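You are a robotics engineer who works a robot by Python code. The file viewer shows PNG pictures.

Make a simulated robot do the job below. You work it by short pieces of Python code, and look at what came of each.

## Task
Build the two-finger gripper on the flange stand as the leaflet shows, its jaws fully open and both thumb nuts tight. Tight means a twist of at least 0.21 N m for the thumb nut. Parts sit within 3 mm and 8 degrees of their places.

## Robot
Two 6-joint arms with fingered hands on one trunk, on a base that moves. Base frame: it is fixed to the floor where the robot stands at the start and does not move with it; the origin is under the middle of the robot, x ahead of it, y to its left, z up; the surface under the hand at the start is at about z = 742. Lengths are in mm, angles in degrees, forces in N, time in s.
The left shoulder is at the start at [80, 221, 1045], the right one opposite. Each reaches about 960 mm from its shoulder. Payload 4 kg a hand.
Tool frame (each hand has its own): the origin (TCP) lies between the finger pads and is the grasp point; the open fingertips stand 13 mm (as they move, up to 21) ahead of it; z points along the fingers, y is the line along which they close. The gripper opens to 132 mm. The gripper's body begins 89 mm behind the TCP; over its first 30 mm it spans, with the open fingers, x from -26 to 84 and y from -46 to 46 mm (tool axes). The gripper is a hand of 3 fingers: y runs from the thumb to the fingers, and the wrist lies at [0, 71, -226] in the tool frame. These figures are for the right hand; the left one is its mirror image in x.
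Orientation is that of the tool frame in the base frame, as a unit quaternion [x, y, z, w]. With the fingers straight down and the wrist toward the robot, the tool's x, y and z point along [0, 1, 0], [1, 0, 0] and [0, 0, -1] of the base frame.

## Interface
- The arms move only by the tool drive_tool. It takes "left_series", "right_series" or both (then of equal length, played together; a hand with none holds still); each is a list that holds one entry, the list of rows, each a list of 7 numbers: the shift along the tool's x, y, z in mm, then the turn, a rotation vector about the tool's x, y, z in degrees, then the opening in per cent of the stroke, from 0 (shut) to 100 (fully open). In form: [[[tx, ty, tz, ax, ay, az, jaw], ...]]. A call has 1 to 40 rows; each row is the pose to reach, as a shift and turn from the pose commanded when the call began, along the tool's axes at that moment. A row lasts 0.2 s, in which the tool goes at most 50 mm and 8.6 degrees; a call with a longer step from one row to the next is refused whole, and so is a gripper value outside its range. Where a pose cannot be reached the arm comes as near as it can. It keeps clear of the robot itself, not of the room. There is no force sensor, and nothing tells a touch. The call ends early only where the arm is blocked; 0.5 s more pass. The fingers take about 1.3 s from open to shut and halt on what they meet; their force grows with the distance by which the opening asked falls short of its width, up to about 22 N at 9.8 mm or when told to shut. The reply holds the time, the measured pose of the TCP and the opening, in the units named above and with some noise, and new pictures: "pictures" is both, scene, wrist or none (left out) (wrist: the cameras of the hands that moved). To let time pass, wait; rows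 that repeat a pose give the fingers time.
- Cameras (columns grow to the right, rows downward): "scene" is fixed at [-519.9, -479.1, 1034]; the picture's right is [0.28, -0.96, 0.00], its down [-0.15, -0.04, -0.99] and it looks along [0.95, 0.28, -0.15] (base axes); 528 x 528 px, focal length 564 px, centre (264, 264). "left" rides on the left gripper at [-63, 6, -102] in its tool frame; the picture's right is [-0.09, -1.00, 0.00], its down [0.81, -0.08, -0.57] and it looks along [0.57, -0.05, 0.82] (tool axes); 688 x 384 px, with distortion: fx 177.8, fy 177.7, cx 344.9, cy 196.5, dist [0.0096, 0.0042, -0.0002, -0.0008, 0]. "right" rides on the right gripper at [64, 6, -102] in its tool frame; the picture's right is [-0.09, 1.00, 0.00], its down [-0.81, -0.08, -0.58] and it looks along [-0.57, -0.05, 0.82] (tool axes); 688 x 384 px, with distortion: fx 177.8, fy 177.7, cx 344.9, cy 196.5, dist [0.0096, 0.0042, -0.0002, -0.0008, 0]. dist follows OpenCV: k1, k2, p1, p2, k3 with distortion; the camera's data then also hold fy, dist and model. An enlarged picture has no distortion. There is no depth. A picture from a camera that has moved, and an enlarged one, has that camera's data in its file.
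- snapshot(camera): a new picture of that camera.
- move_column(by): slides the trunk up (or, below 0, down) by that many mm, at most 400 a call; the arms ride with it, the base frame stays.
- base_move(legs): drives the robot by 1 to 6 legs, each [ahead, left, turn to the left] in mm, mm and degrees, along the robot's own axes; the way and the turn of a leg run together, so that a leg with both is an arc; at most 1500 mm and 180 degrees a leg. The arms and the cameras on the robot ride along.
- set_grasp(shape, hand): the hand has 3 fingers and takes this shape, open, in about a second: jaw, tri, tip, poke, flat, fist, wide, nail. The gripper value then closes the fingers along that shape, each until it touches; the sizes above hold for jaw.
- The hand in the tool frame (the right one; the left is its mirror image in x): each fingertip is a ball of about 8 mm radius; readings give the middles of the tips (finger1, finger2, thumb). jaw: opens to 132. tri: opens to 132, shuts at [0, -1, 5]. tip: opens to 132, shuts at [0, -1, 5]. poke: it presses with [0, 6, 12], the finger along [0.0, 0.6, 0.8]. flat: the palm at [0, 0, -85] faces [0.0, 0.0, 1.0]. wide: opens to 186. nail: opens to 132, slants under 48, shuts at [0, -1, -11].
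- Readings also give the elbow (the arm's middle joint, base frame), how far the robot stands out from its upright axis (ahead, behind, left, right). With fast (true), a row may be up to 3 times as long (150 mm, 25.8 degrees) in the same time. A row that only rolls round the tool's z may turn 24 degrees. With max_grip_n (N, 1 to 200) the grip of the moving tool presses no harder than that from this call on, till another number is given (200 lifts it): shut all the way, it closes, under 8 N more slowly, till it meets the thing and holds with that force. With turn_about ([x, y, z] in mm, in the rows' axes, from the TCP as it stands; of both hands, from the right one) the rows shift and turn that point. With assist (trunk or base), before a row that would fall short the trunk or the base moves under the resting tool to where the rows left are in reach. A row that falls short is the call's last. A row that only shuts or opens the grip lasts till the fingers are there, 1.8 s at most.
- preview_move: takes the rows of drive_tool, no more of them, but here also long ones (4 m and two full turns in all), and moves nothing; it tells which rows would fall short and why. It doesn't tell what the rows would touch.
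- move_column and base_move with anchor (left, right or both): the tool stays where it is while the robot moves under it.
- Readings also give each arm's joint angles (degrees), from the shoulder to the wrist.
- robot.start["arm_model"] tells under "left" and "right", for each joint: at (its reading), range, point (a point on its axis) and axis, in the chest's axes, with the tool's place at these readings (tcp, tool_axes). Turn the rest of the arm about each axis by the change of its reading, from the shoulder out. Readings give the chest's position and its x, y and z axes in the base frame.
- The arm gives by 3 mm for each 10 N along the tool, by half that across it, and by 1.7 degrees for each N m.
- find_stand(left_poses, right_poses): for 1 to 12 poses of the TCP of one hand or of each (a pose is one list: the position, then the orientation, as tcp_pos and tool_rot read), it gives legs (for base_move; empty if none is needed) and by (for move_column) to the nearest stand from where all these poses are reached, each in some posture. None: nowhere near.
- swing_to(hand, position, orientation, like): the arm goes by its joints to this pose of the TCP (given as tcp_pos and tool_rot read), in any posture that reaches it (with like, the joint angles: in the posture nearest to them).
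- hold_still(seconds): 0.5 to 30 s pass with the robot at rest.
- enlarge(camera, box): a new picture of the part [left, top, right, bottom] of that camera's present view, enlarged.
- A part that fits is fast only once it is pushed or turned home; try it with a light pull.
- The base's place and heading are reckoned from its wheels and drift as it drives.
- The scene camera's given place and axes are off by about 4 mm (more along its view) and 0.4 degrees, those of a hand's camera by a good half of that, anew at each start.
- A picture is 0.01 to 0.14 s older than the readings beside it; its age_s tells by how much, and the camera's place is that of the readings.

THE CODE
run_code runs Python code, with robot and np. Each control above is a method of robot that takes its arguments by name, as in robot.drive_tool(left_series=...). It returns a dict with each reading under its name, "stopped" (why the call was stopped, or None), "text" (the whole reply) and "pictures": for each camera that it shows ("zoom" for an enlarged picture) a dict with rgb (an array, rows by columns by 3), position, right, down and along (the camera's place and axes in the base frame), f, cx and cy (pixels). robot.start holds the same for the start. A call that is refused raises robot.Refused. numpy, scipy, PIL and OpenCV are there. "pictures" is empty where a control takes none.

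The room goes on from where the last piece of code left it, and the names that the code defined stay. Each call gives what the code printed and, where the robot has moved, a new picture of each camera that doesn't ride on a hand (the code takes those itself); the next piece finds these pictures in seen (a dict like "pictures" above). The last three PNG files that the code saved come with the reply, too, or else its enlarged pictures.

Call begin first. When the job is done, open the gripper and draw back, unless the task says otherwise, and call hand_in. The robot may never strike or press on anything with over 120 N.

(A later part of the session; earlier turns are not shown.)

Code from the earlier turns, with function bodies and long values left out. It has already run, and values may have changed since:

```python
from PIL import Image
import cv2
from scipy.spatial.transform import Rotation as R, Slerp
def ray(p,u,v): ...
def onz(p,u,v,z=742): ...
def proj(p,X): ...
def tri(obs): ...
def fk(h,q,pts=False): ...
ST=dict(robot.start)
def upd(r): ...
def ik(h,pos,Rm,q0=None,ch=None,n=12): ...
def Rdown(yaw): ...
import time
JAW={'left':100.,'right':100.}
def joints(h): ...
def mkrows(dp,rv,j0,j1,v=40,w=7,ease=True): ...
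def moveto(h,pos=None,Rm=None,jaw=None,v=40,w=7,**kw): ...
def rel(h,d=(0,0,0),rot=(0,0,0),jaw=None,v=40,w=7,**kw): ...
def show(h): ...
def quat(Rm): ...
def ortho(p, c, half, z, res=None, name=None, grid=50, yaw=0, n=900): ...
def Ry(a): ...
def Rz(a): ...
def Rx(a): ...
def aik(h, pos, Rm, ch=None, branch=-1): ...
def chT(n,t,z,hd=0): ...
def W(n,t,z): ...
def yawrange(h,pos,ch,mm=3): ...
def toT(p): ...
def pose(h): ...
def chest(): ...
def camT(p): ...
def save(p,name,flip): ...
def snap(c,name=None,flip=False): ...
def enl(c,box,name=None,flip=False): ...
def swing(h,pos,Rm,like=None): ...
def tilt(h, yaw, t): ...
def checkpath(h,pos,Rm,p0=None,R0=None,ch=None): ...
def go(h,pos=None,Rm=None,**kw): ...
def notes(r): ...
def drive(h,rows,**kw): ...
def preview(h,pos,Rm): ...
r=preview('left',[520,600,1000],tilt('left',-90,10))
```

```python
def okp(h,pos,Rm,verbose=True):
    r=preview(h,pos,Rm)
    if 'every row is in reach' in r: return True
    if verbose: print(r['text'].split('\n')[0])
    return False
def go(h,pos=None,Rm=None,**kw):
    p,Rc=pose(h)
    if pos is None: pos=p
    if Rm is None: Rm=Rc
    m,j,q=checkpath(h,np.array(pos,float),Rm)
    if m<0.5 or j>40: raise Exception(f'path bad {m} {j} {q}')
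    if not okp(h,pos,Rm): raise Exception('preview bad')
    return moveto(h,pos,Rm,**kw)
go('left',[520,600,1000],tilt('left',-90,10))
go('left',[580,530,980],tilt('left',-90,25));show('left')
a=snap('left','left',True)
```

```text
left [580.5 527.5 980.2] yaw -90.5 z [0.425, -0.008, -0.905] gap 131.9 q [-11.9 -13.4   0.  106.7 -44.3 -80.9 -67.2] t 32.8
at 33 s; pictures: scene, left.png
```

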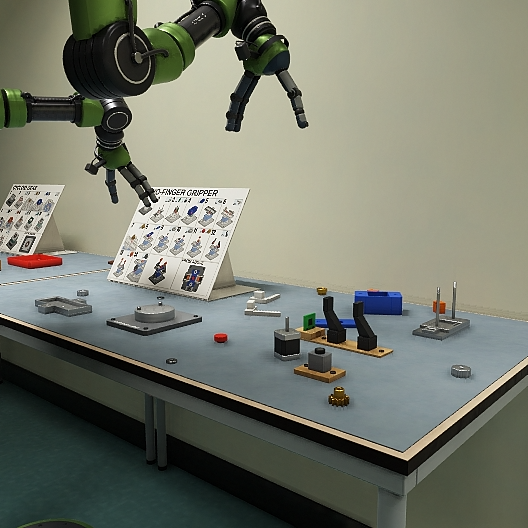

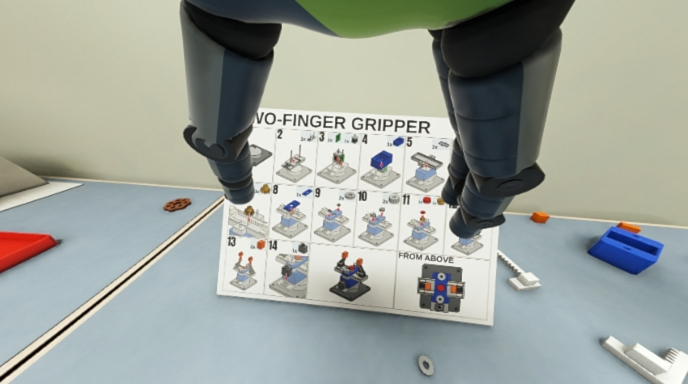

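```python
def enlf(c,b,name):
    # box in flipped picture
    return enl(c,[688-b[2],384-b[3],688-b[0],384-b[1]],name,True)
p=enlf('left',[272,126,362,190],'z1');print(p['rgb'].shape,p['f'])
enlf('left',[358,128,452,195],'z2')
enlf('left',[392,248,496,322],'z3');
```

```text
(382, 688, 3) 1062.3
at 33 s; pictures: z1.png, z2.png, z3.png
```

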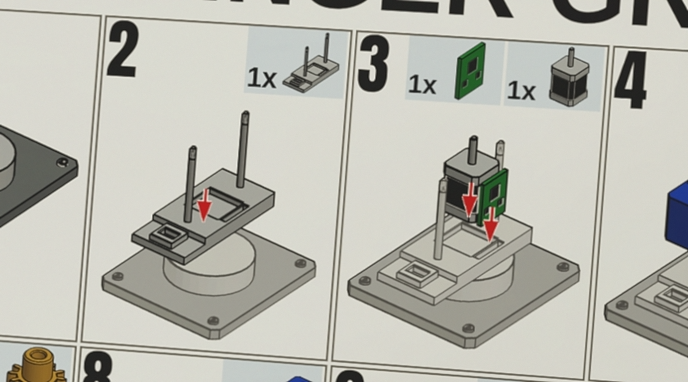

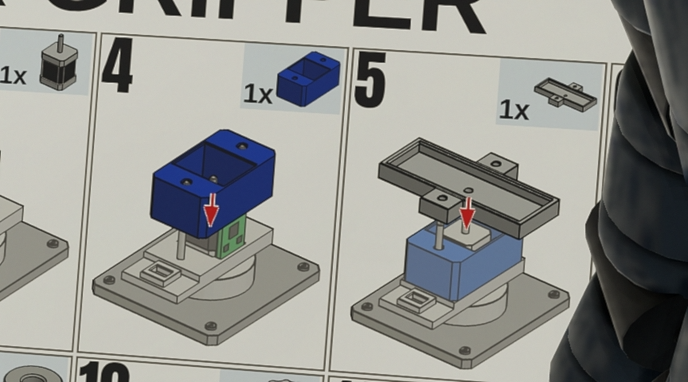

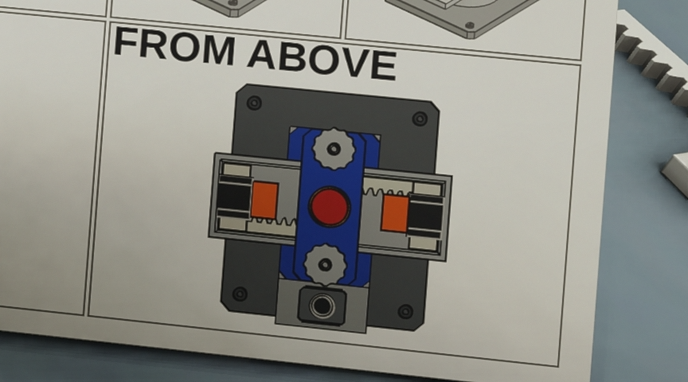

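```python
enlf('left',[222,180,314,242],'z1')
enlf('left',[310,185,450,252],'z2')
enlf('left',[220,236,312,302],'z3');
```

```text
at 33 s; pictures: z1.png, z2.png, z3.png
```

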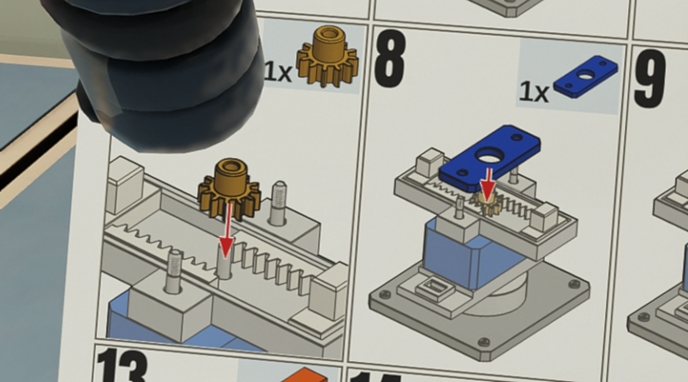

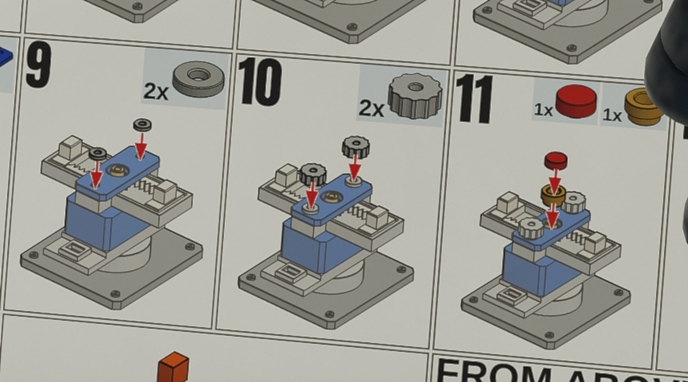

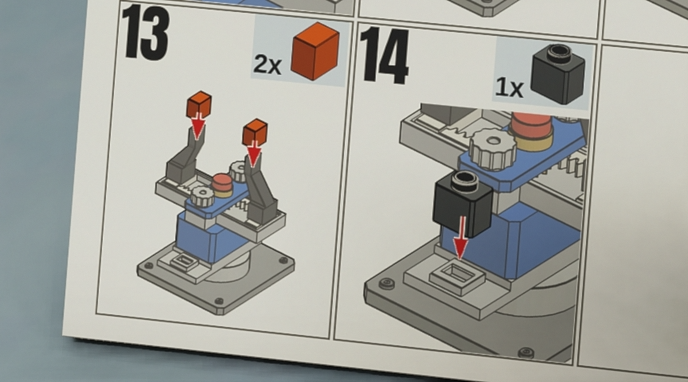

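```python
go('left',[630,390,990],tilt('left',-90,30));show('left')
a=snap('left','left',True)
```

```text
left [628.5 389.6 992.4] yaw -89.7 z [0.502, 0.008, -0.865] gap 131.9 q [-32.4  -0.7   0.   94.7 -48.9 -93.6 -50.1] t 34.2
at 34 s; pictures: scene, left.png
```

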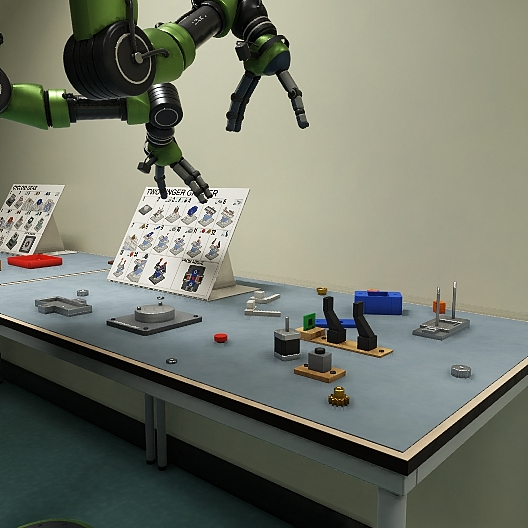

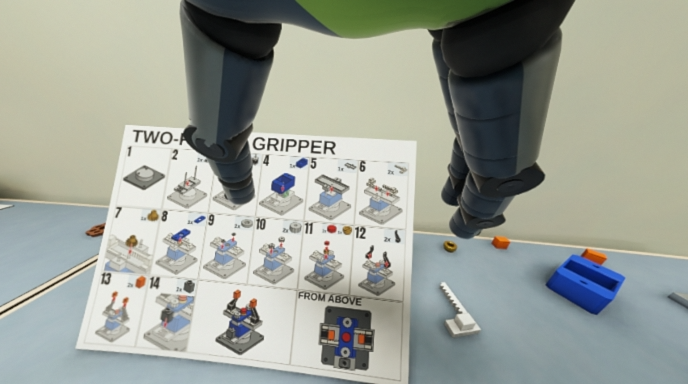

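```python
def big(p,name,flip=True,k=2,crop=None):
    im=p['rgb'][::-1,::-1] if flip else p['rgb']
    if crop: im=im[crop[1]:crop[3],crop[0]:crop[2]]
    Image.fromarray(cv2.resize(im,None,fx=k,fy=k,interpolation=cv2.INTER_CUBIC)).save(name+'.png')
big(enlf('left',[352,160,412,226],None),'z1',crop=(140,0,550,382),k=2.3)
big(enlf('left',[348,226,410,298],None),'z2',crop=(140,0,550,382),k=2.3)
big(enlf('left',[205,285,275,358],None),'z3',crop=(140,0,550,382),k=2.3)
```

```text
at 34 s; pictures: z1.png, z2.png, z3.png
```

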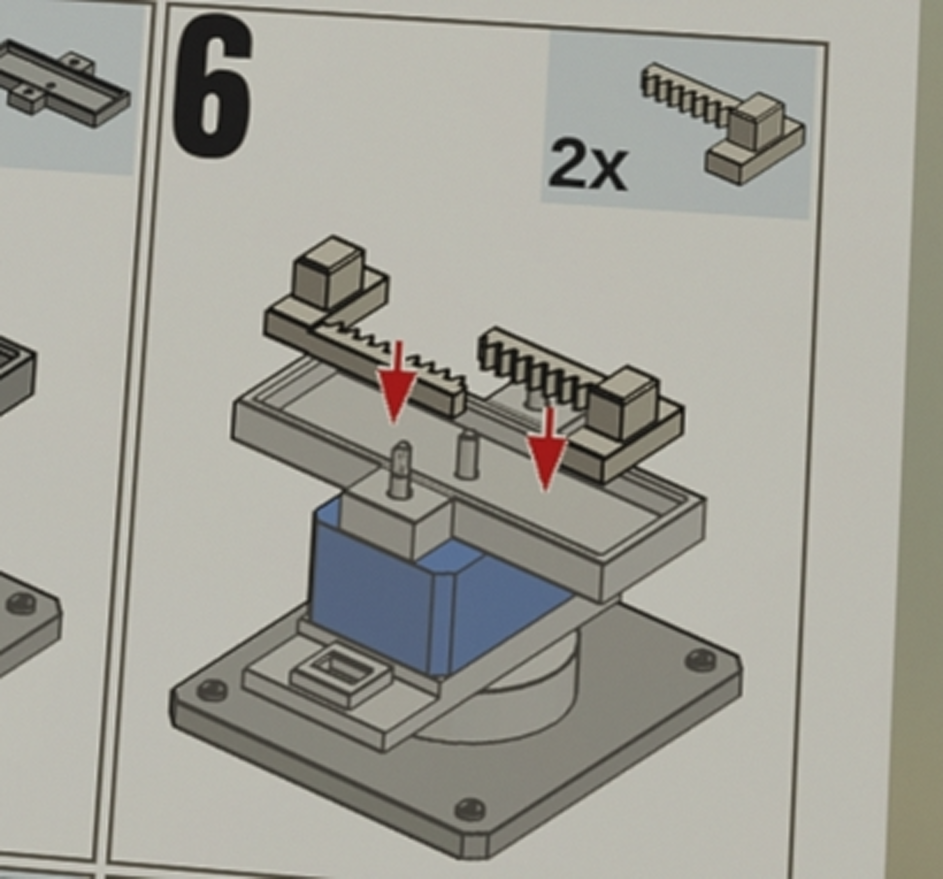

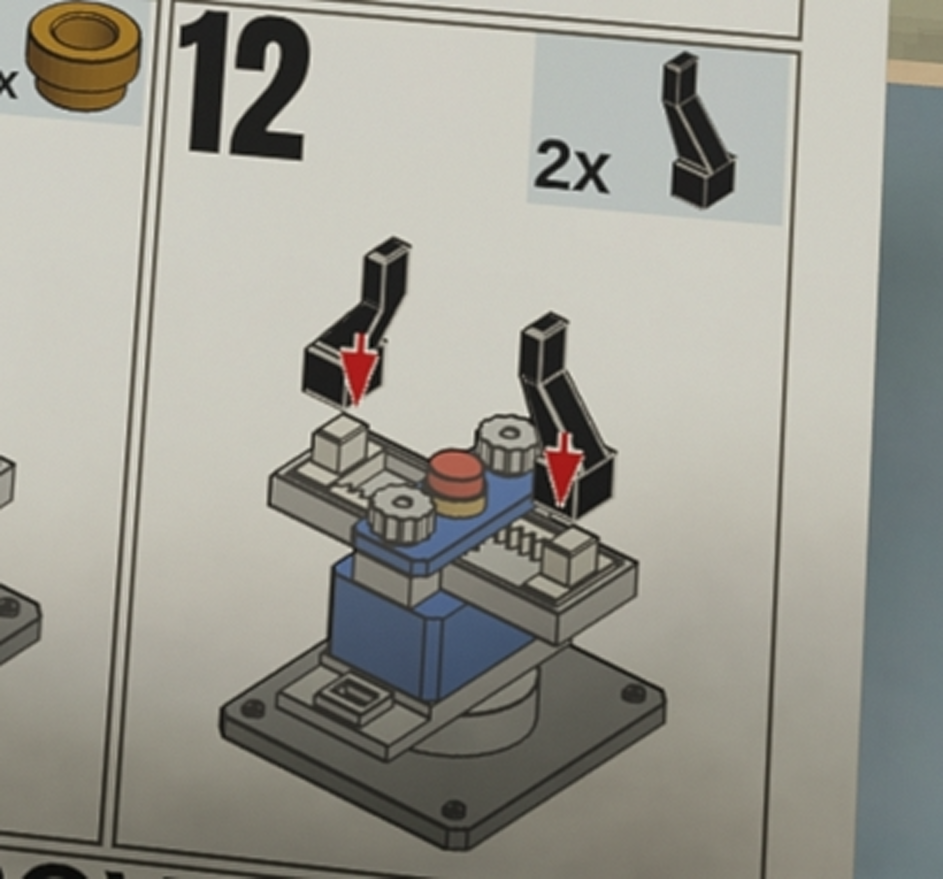

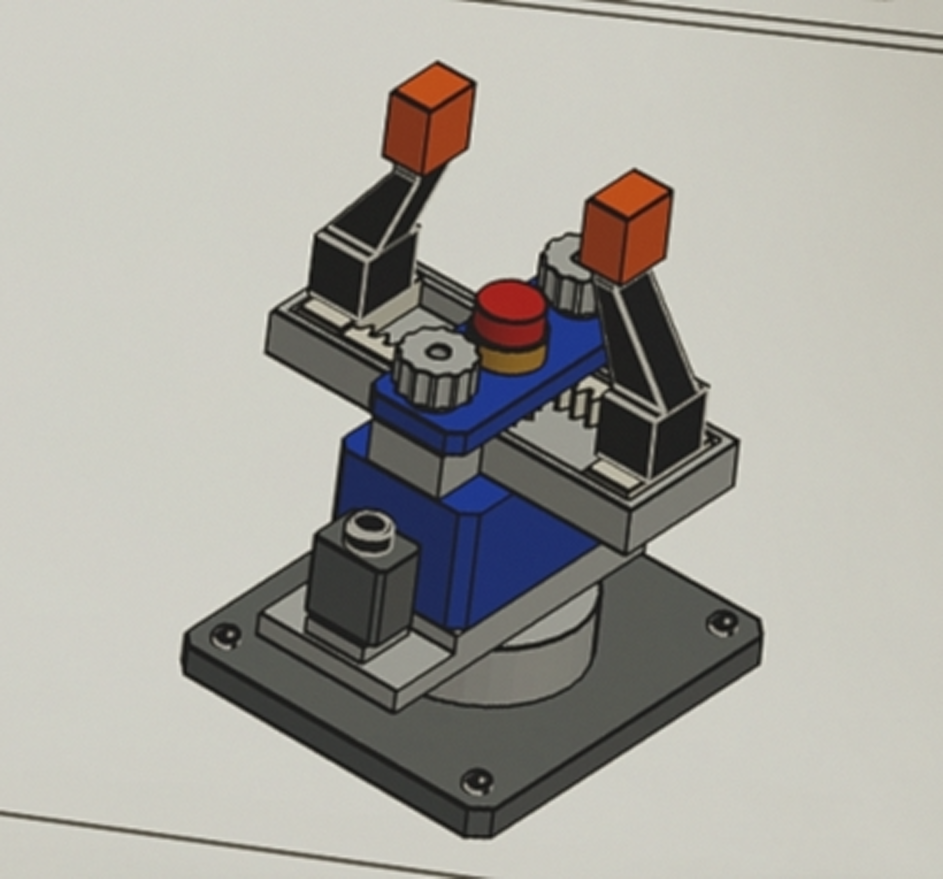

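```python
big(enlf('left',[312,302,382,376],None),'z1',crop=(140,0,550,382),k=2.3)
big(enlf('left',[112,146,172,206],None),'z2',crop=(140,0,550,382),k=2.3)
go('left',[640,560,985],tilt('left',-90,30));show('left')
a=snap('left','left',True)
```

```text
left [642.3 558.3 985.3] yaw -90.0 z [0.499, -0.005, -0.867] gap 131.9 q [ -5.3  -7.    0.  100.4 -44.3 -73.4 -68.6] t 35.8
at 36 s; pictures: scene, z1.png, z2.png, left.png
```

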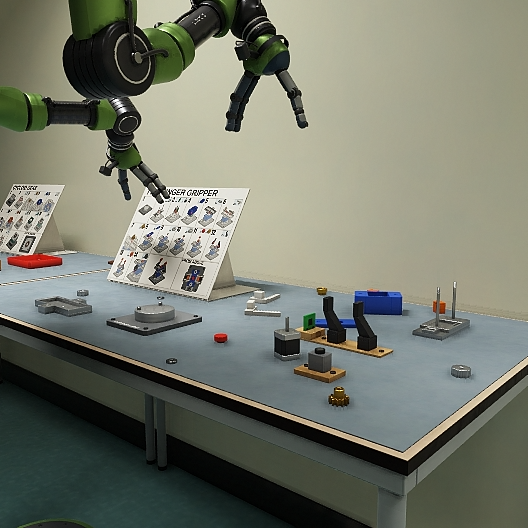

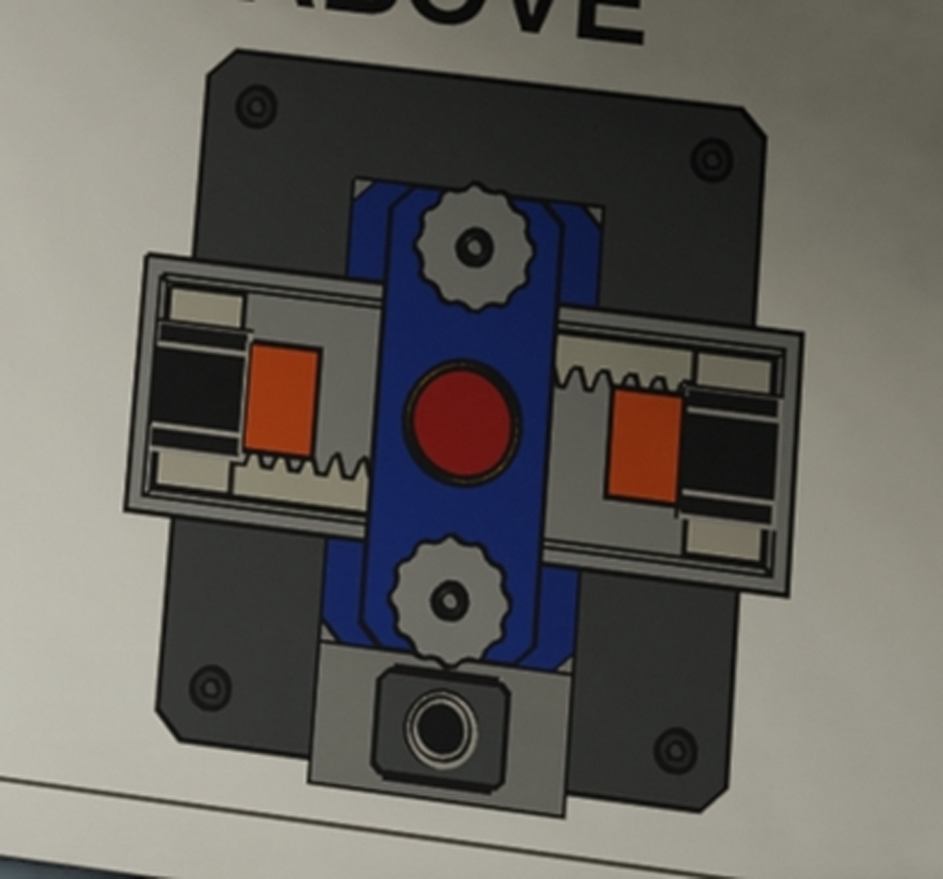

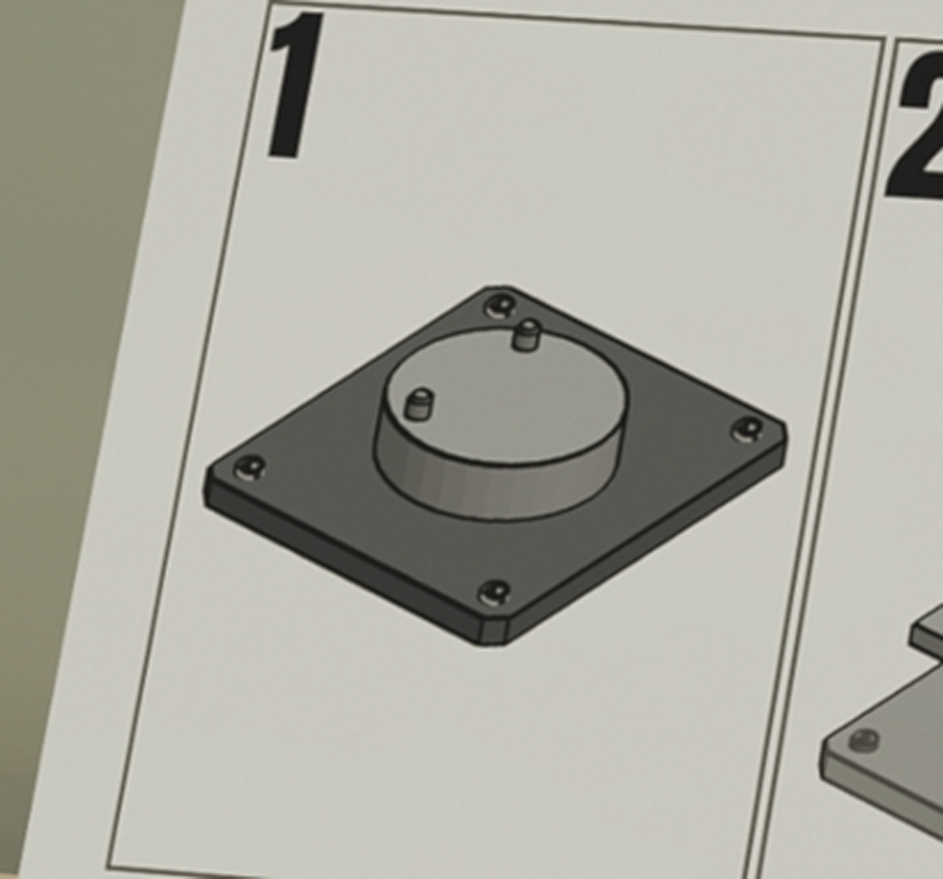

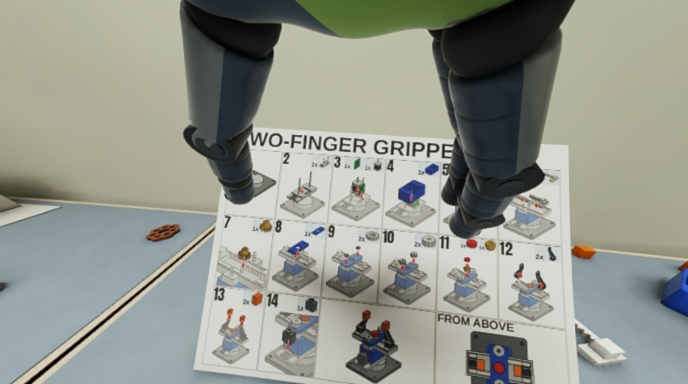

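```python
big(enlf('left',[328,156,390,224],None),'z1',crop=(140,0,550,382),k=2.3)
big(enlf('left',[382,160,444,230],None),'z2',crop=(140,0,550,382),k=2.3)
big(enlf('left',[210,216,278,292],None),'z3',crop=(140,0,550,382),k=2.3)
```

```text
at 36 s; pictures: z1.png, z2.png, z3.png
```

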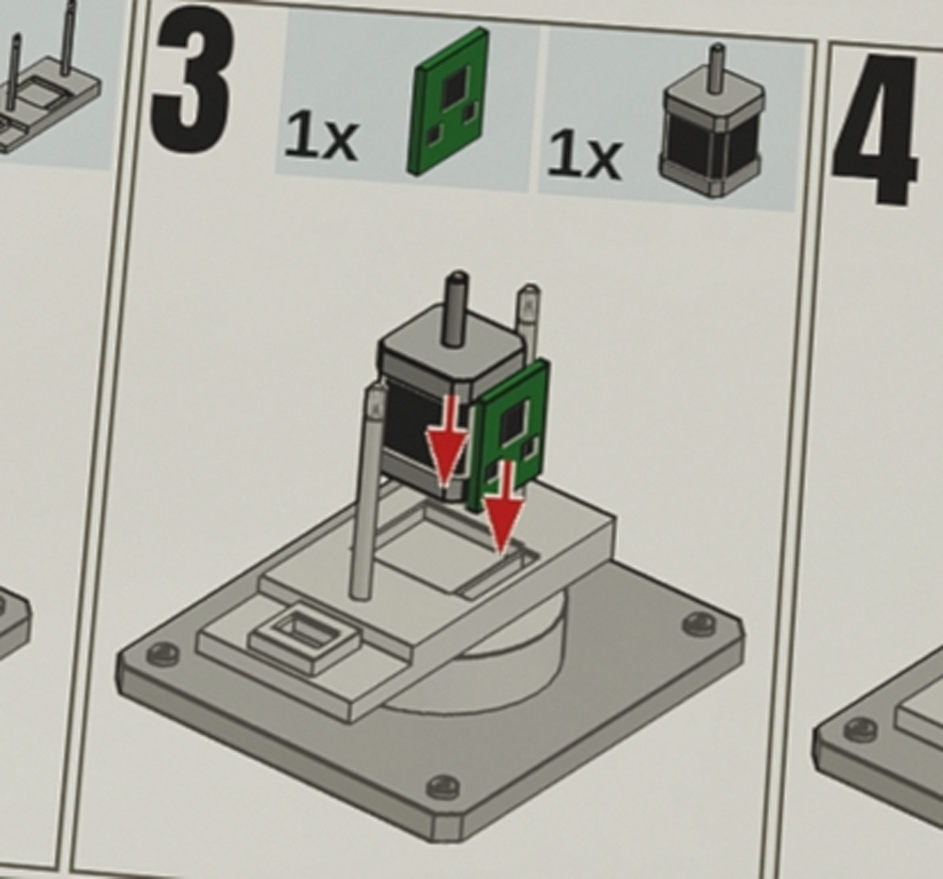

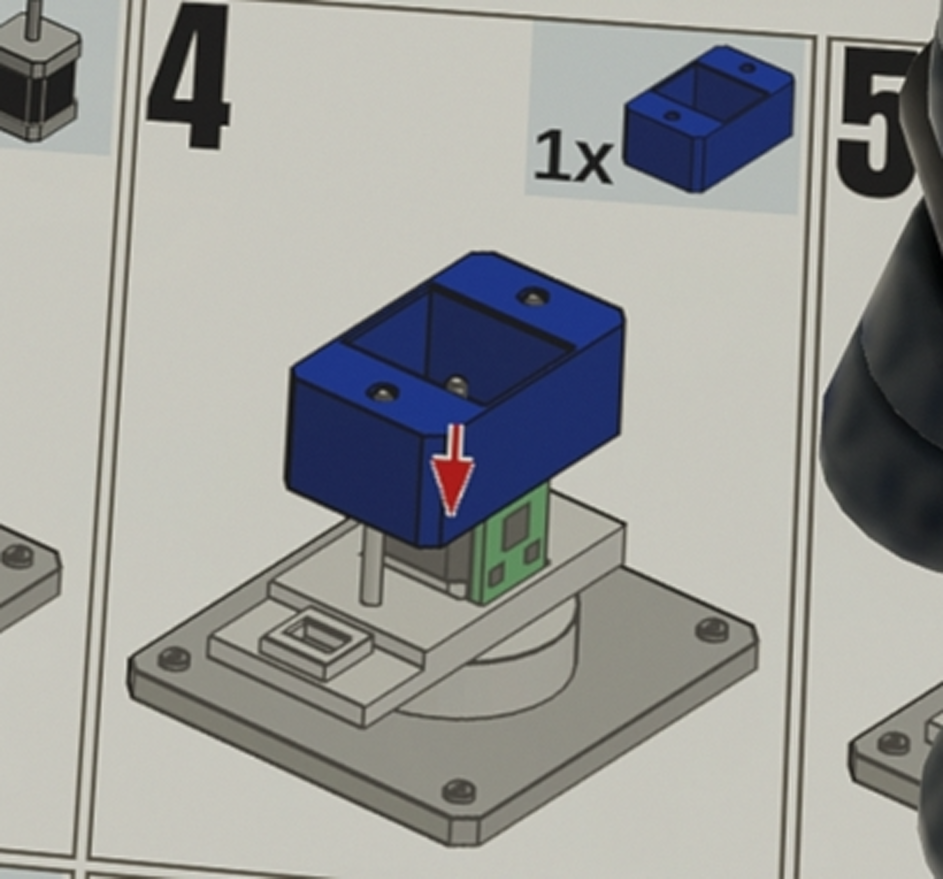

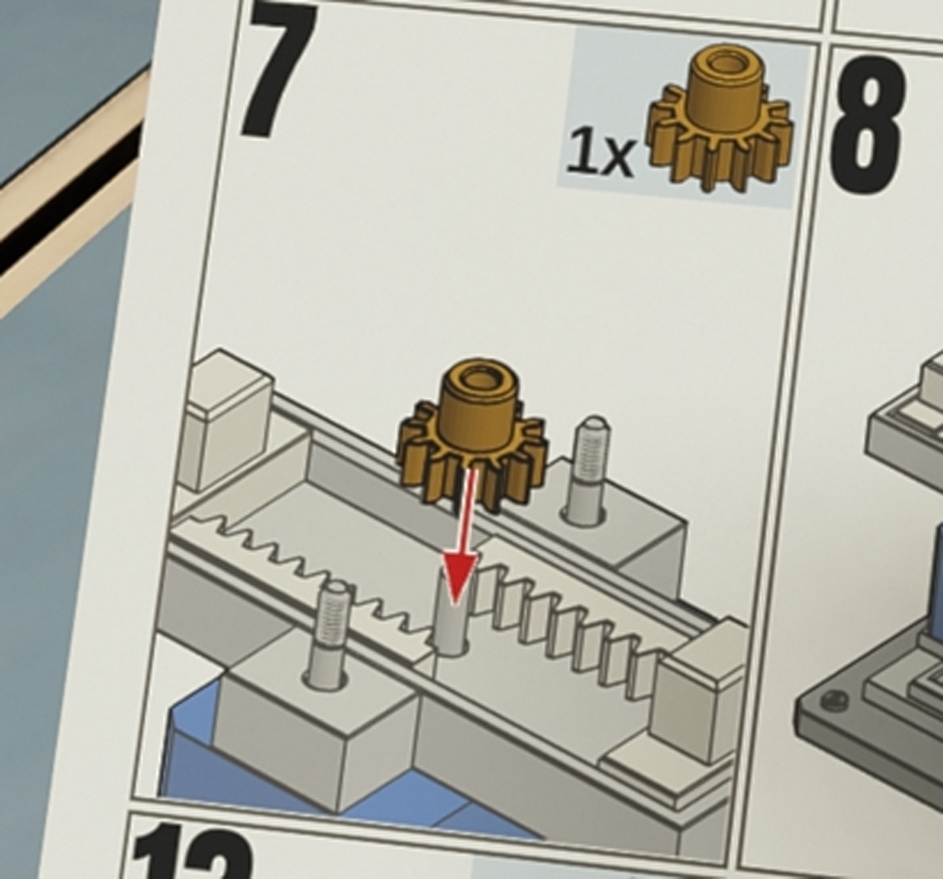

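```python
def hold(s=0.5): return upd(robot.hold_still(seconds=s))
go('left',[430,560,1000],tilt('left',-90,0));show('left')
np.set_printoptions(precision=2)
for i in range(8):
    hold(0.5);print(ST['time'],pose('left')[0],pose('right')[0],chest()[0],ST['left_tool_rot'])
for i in range(4):
    a=snap('left');print(a['position'],a['along']*1000)
print(robot.snapshot(camera='left').keys())
a=snap('left','left',True)
```

```text
left [431.9 562.7 994.5] yaw -89.9 z [0.004, 0.001, -1.0] gap 131.9 q [ -6.7 -22.4   0.  119.6 -40.4 -99.4 -89.7] t 37.6
38.1 [431.85 562.78 994.5 ] [ 539.03   47.43 1134.3 ] [ 118.06  295.46 1576.3 ] [0.978, -0.209, 0.001, 0.0]
38.6 [432.08 562.77 994.5 ] [ 539.16   47.38 1134.2 ] [ 118.15  295.5  1576.3 ] [0.978, -0.209, 0.001, 0.0]
39.1 [432.08 562.77 994.5 ] [ 539.16   47.38 1134.2 ] [ 118.15  295.5  1576.3 ] [0.978, -0.209, 0.001, 0.0]
39.6 [431.99 562.73 994.5 ] [ 539.16   47.38 1134.2 ] [ 118.15  295.5  1576.3 ] [0.978, -0.209, 0.001, 0.0]
40.2 [431.99 562.73 994.5 ] [ 539.16   47.38 1134.2 ] [ 118.15  295.5  1576.3 ] [0.978, -0.209, 0.001, 0.0]
40.7 [431.99 562.73 994.5 ] [ 539.16   47.38 1134.2 ] [ 118.15  295.5  1576.3 ] [0.978, -0.209, 0.001, 0.0]
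41.2 [432.08 562.77 994.5 ] [ 539.16   47.38 1134.2 ] [ 118.15  295.5  1576.3 ] [0.978, -0.209, 0.001, 0.0]
41.7 [432.08 562.77 994.5 ] [ 539.16   47.38 1134.2 ] [ 118.15  295.5  1576.3 ] [0.978, -0.209, 0.001, 0.0]
[ 367.19  555.43 1095.9 ] [ 573.36   54.96 -817.4 ]
[ 367.19  555.43 1095.9 ] [ 573.36   54.96 -817.4 ]
[ 367.19  555.43 1095.9 ] [ 573.36   54.96 -817.4 ]
[ 367.19  555.43 1095.9 ] [ 573.36   54.96 -817.4 ]
dict_keys(['stopped', 'text', 'taken', 'pictures'])
at 42 s; pictures: scene, left.png
```

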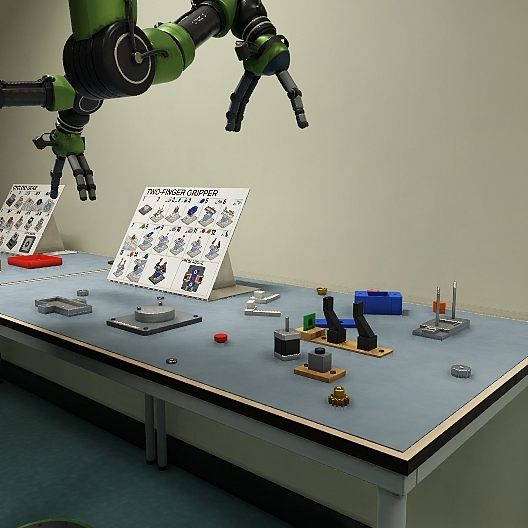

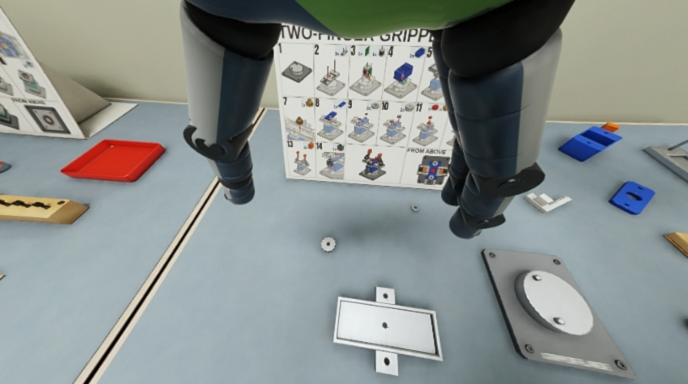

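```python
import datetime;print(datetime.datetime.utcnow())
def err(h,pos,Rm):
    p,Rc=pose(h);return np.array(pos)-p,np.degrees(R.from_matrix(Rm@Rc.T).as_rotvec())
for i in range(4):
    moveto('left',[430,560,1000],tilt('left',-90,0));print(err('left',[430,560,1000],tilt('left',-90,0)),chest()[0])
go('left',[430,750,1050],tilt('left',-80,0));show('left')
go('right',[430,200,950],Rdown(100));show('right')
for i in range(3):
    moveto('right',[430,200,950],Rdown(100));print(err('right',[430,200,950],Rdown(100)),chest()[0])
b=snap('right','right',True)
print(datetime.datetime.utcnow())
```

```text
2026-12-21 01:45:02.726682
(array([ 1.61,  0.97, -0.9 ]), array([-0.14,  0.09, -0.07])) [ 117.97  295.42 1576.3 ]
(array([ 0.8 , -0.39, -2.7 ]), array([ 0.3 , -0.29,  0.29])) [ 118.15  295.5  1576.3 ]
(array([ 0.66, -0.56,  1.8 ]), array([-0.25,  0.06, -0.19])) [ 118.15  295.5  1576.3 ]
(array([ 0.15,  0.09, -0.2 ]), array([-0.09, -0.14,  0.29])) [ 118.15  295.5  1576.3 ]
left [ 430.25  748.33 1050.9 ] yaw -79.9 z [0.002, -0.006, -1.0] gap 131.9 q [  33.   -11.9    0.   120.9  -35.7  -90.6 -119.7] t 45.9
right [430.55 200.73 950.3 ] yaw 100.2 z [0.002, -0.006, -1.0] gap 132.1 q [ -41.4  -13.3    0.   104.7  -36.1 -110.9  -65.5] t 48.8
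(array([ 0.49, -0.37,  1.9 ]), array([-0.04, -0.25,  0.39])) [ 117.53  296.65 1576.8 ]
(array([ 0.35, -0.55,  0.3 ]), array([-0.36,  0.01,  0.05])) [ 117.57  296.55 1576.8 ]
(array([ 1.69, -0.6 , -1.4 ]), array([ 0.12,  0.4 , -0.06])) [ 117.26  296.75 1577.5 ]
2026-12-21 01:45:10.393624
at 51 s; pictures: scene, right.png
```

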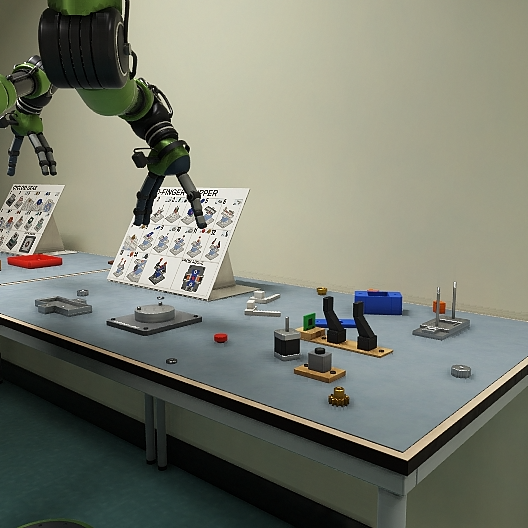

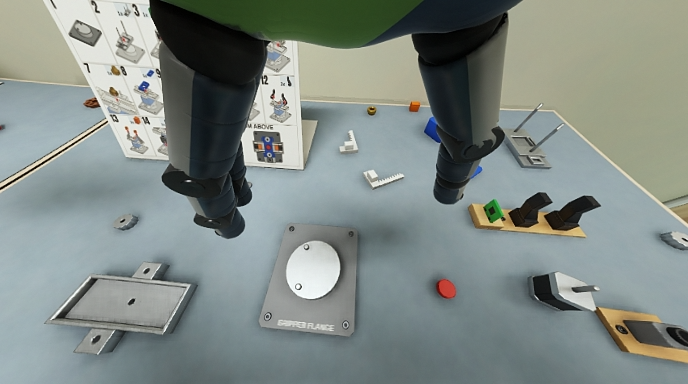

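```python
def gray(p): return cv2.cvtColor(p['rgb'],cv2.COLOR_RGB2GRAY).astype(np.float32)
def match(img,tpl,mask=None):
    m=cv2.matchTemplate(img,tpl,cv2.TM_CCOEFF_NORMED);_,s,_,(x,y)=cv2.minMaxLoc(m)
    dx=dy=0
    if 0<x<m.shape[1]-1: dx=.5*(m[y,x-1]-m[y,x+1])/(m[y,x-1]-2*m[y,x]+m[y,x+1])
    if 0<y<m.shape[0]-1: dy=.5*(m[y-1,x]-m[y+1,x])/(m[y-1,x]-2*m[y,x]+m[y+1,x])
    return x+dx,y+dy,s
box=[130,130,218,218]
z0=enl('scene',box,'z1');g0=gray(z0);tpl=g0[100:300,130:360]
def ref(): p,Rc=pose('right');return p+Rc@[0,0,-110]
X0=ref();D=(X0-z0['position'])@z0['along'];k=D/z0['f'];print(k)
cum=np.zeros(3)
for d in [(0,0,0),(0,0,0),(0,0,-1),(0,0,-1),(0,0,-1),(0,0,-1),(0,0,1),(0,0,1),(0,0,1),(0,0,1),(0,1,0),(0,1,0),(0,1,0),(0,-1,0),(0,-1,0),(0,-1,0),(0,0,-10),(0,0,10),(0,10,0),(0,-10,0)]:
    rel('right',d);cum+=d
    z=enl('scene',box);x,y,s=match(gray(z),tpl)
    print(d,'cmd',(proj(z0,X0+cum)-proj(z0,X0))[0]*k,'read',(proj(z0,ref())-proj(z0,X0))[0]*k,'seen',np.array([x-130,y-100])*k,round(s,2),ref()-X0-cum,ST['time'])
```

```text
0.3171560684633243
(0, 0, 0) cmd [0. 0.] read [ 0.44 -0.3 ] seen [ 0.5  -0.34] 0.99 [ 0.49 -0.11  0.3 ] 50.8
(0, 0, 0) cmd [0. 0.] read [ 0.44 -0.4 ] seen [ 0.53 -0.38] 0.99 [ 0.49 -0.11  0.4 ] 51.1
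(0, 0, -1) cmd [0.03 1.02] read [2.15 0.72] seen [0.76 0.88] 0.99 [ 1.6  -1.36  0.3 ] 51.7
(0, 0, -1) cmd [0.05 2.03] read [2.2  0.82] seen [0.89 1.02] 0.99 [ 1.69 -1.32  1.2 ] 52.0
(0, 0, -1) cmd [0.08 3.05] read [1.79 2.74] seen [1.1  2.32] 0.98 [ 1.2  -1.21  0.3 ] 52.5
(0, 0, -1) cmd [0.1  4.06] read [1.93 3.17] seen [1.3  2.82] 0.98 [ 1.9  -0.57  0.9 ] 53.1
(0, 0, 1) cmd [0.08 3.05] read [1.02 2.65] seen [0.9  2.31] 0.99 [ 0.93 -0.35  0.4 ] 53.6
(0, 0, 1) cmd [0.05 2.03] read [1.1  0.94] seen [1.33 0.4 ] 0.99 [1.48 0.12 1.1 ] 54.5
(0, 0, 1) cmd [0.03 1.02] read [ 1.87 -1.19] seen [ 0.69 -0.2 ] 0.99 [ 1.99 -0.53  2.2 ] 55.0
(0, 0, 1) cmd [0. 0.] read [ 0.96 -1.08] seen [ 0.27 -1.18] 0.99 [1.44 0.21 1.1 ] 55.9
(0, 1, 0) cmd [-0.65  0.02] read [ 0.9  -1.48] seen [-0.01 -0.93] 1.0 [ 1.77 -0.31  1.5 ] 56.4
(0, 1, 0) cmd [-1.29  0.03] read [-0.85 -0.86] seen [-1.22 -1.08] 0.99 [0.9  0.38 0.9 ] 57.3
(0, 1, 0) cmd [-1.94  0.05] read [-0.94 -0.75] seen [-1.32 -0.88] 0.99 [ 0.86 -0.53  0.8 ] 57.5
(0, -1, 0) cmd [-1.29  0.03] read [-0.94 -0.75] seen [-1.3  -0.86] 0.99 [0.86 0.47 0.8 ] 57.8
(0, -1, 0) cmd [-0.65  0.02] read [ 0.81 -0.29] seen [ 0.56 -0.91] 0.99 [ 0.79 -1.3   0.3 ] 58.6
(0, -1, 0) cmd [0. 0.] read [ 1.22 -0.09] seen [ 0.96 -0.89] 1.0 [ 1.19 -0.45  0.1 ] 59.0
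(0, 0, -10) cmd [ 0.26 10.14] read [2.41 9.45] seen [1.55 9.15] 0.99 [ 1.97 -0.98  0.7 ] 59.7
(0, 0, 10) cmd [0. 0.] read [1.64 0.54] seen [ 1.   -0.05] 0.98 [ 1.99 -0.11 -0.5 ] 60.4
(0, 10, 0) cmd [-6.43  0.17] read [-4.65  0.09] seen [-5.94  0.4 ] 0.97 [ 1.85 -0.53  0.1 ] 61.1
(0, -10, 0) cmd [0. 0.] read [ 3.02 -0.78] seen [ 1.92 -0.47] 0.98 [ 2.68 -1.47  0.8 ] 61.8
at 62 s; pictures: scene, z1.png
```

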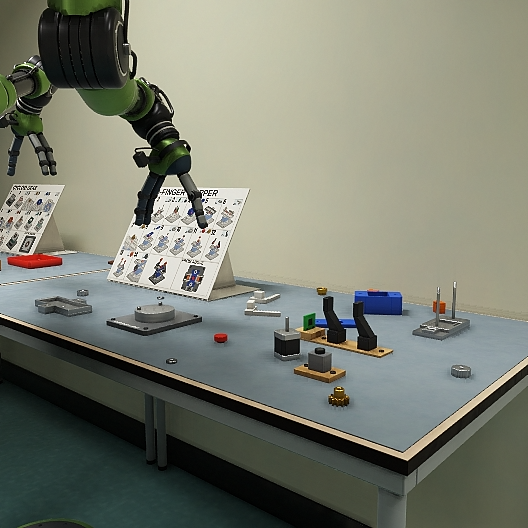

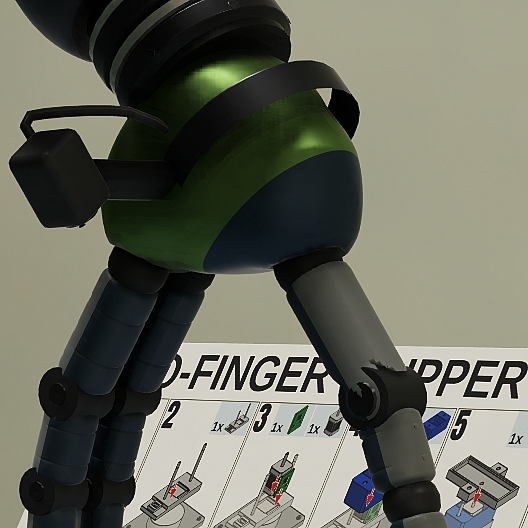

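```python
def zoom(c,X,half,name=None,base=None):
    b=base if base is not None else snap(c)
    u,v=proj(b,np.array(X,float))[0];D=(np.array(X)-b['position'])@b['along']
    H,Wd=b['rgb'].shape[:2]
    hv=max(half/D*b['f'],H/12);hu=hv*Wd/H
    hv=min(hv,H/2);hu=min(hu,Wd/2)
    u=np.clip(u,hu,Wd-hu);v=np.clip(v,hv,H-hv)
    return enl(c,[u-hu,v-hv,u+hu,v+hv],name,c!='scene')
go('right',[440,245,850],Rdown(100));show('right')
b=snap('right','right',True)
z=zoom('right',[412,249,760],80,'z1');print({k:v for k,v in z.items() if k!='rgb'})
ortho(z,(412,249),90,752,name='z2',grid=20);
```

```text
right [440.59 243.29 849.6 ] yaw 100.2 z [-0.001, -0.009, -1.0] gap 132.1 q [ -45.8   -4.1    0.    79.   -32.  -100.   -52.3] t 63.0
{'position': array([375.62, 241.72, 952.2 ]), 'right': array([-0.08,  1.  , -0.01]), 'down': array([0.82, 0.07, 0.57]), 'along': array([ 0.57,  0.04, -0.82]), 'f': 431.1, 'cx': 328.8, 'cy': 383.0, 'age_s': 0.02, 'cam': 'right', 'tool': (array([440.59, 243.29, 849.6 ]), array([[-0.98, -0.18, -0.  ],
       [-0.18,  0.98, -0.01],
       [ 0.  , -0.01, -1.  ]]))}
at 63 s; pictures: scene, right.png, z1.png, z2.png
```

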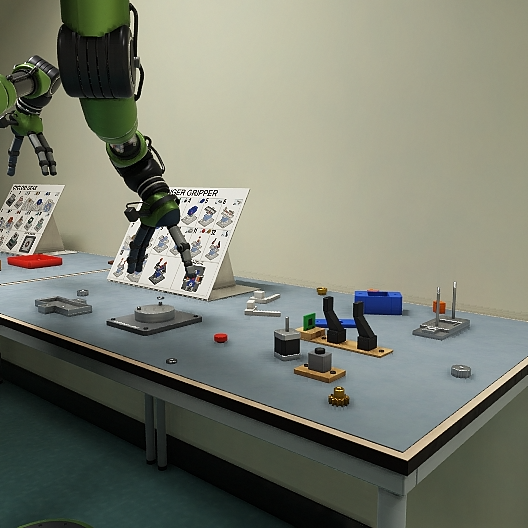

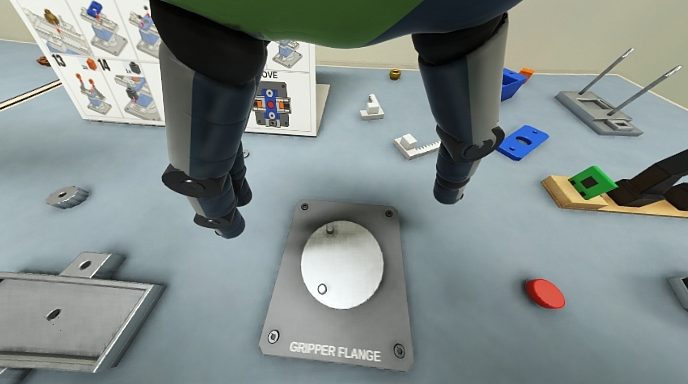

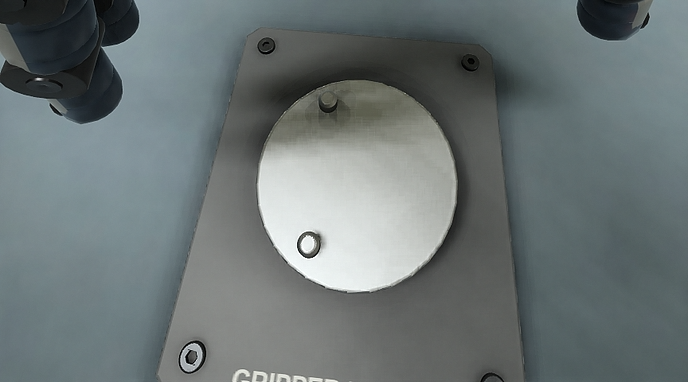

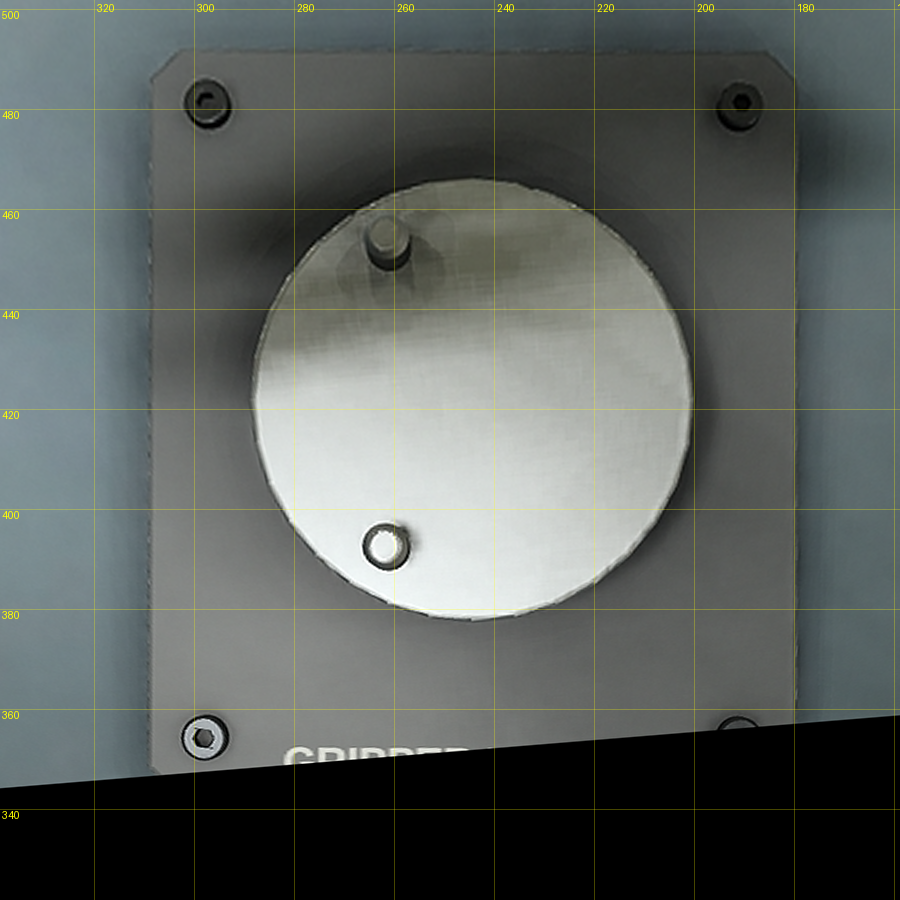

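```python
def mosaic(c,nx=3,ny=3):
    H,Wd=(384,688) if c!='scene' else (528,528)
    out=[]
    for j in range(ny):
        for i in range(nx):
            out.append(enl(c,[i*Wd/nx,j*H/ny,(i+1)*Wd/nx,(j+1)*H/ny]))
    return out
def orthoM(ps,c,half,z,n=900):
    acc=np.zeros((n,n,3),np.uint8)
    for p in ps:
        im=ortho(p,c,half,z,grid=0,n=n);m=cv2.erode((im.sum(2)>0).astype(np.uint8),np.ones((2,2),np.uint8))>0;acc[m]=im[m]
    return acc
def hp(im,s1=1.5,s2=12):
    g=np.log(im.astype(np.float32).mean(2)+8);return cv2.GaussianBlur(g,(0,0),s1)-cv2.GaussianBlur(g,(0,0),s2)
t=time.time();M1=mosaic('right');print(time.time()-t,[p['f'] for p in M1])
go('right',[460,160,900],Rdown(140));M2=mosaic('right')
o1=orthoM(M1,(470,200),180,742,720);o2=orthoM(M2,(470,200),180,742,720)
Image.fromarray(np.clip(128+np.hstack([hp(o1),hp(o2)])*2500,0,255).astype(np.uint8)).save('z1.png')
```

```text
6.078456878662109 [530.2, 535.6, 529.9, 534.6, 531.5, 533.2, 530.5, 535.2, 530.2]
at 65 s; pictures: scene, z1.png
```

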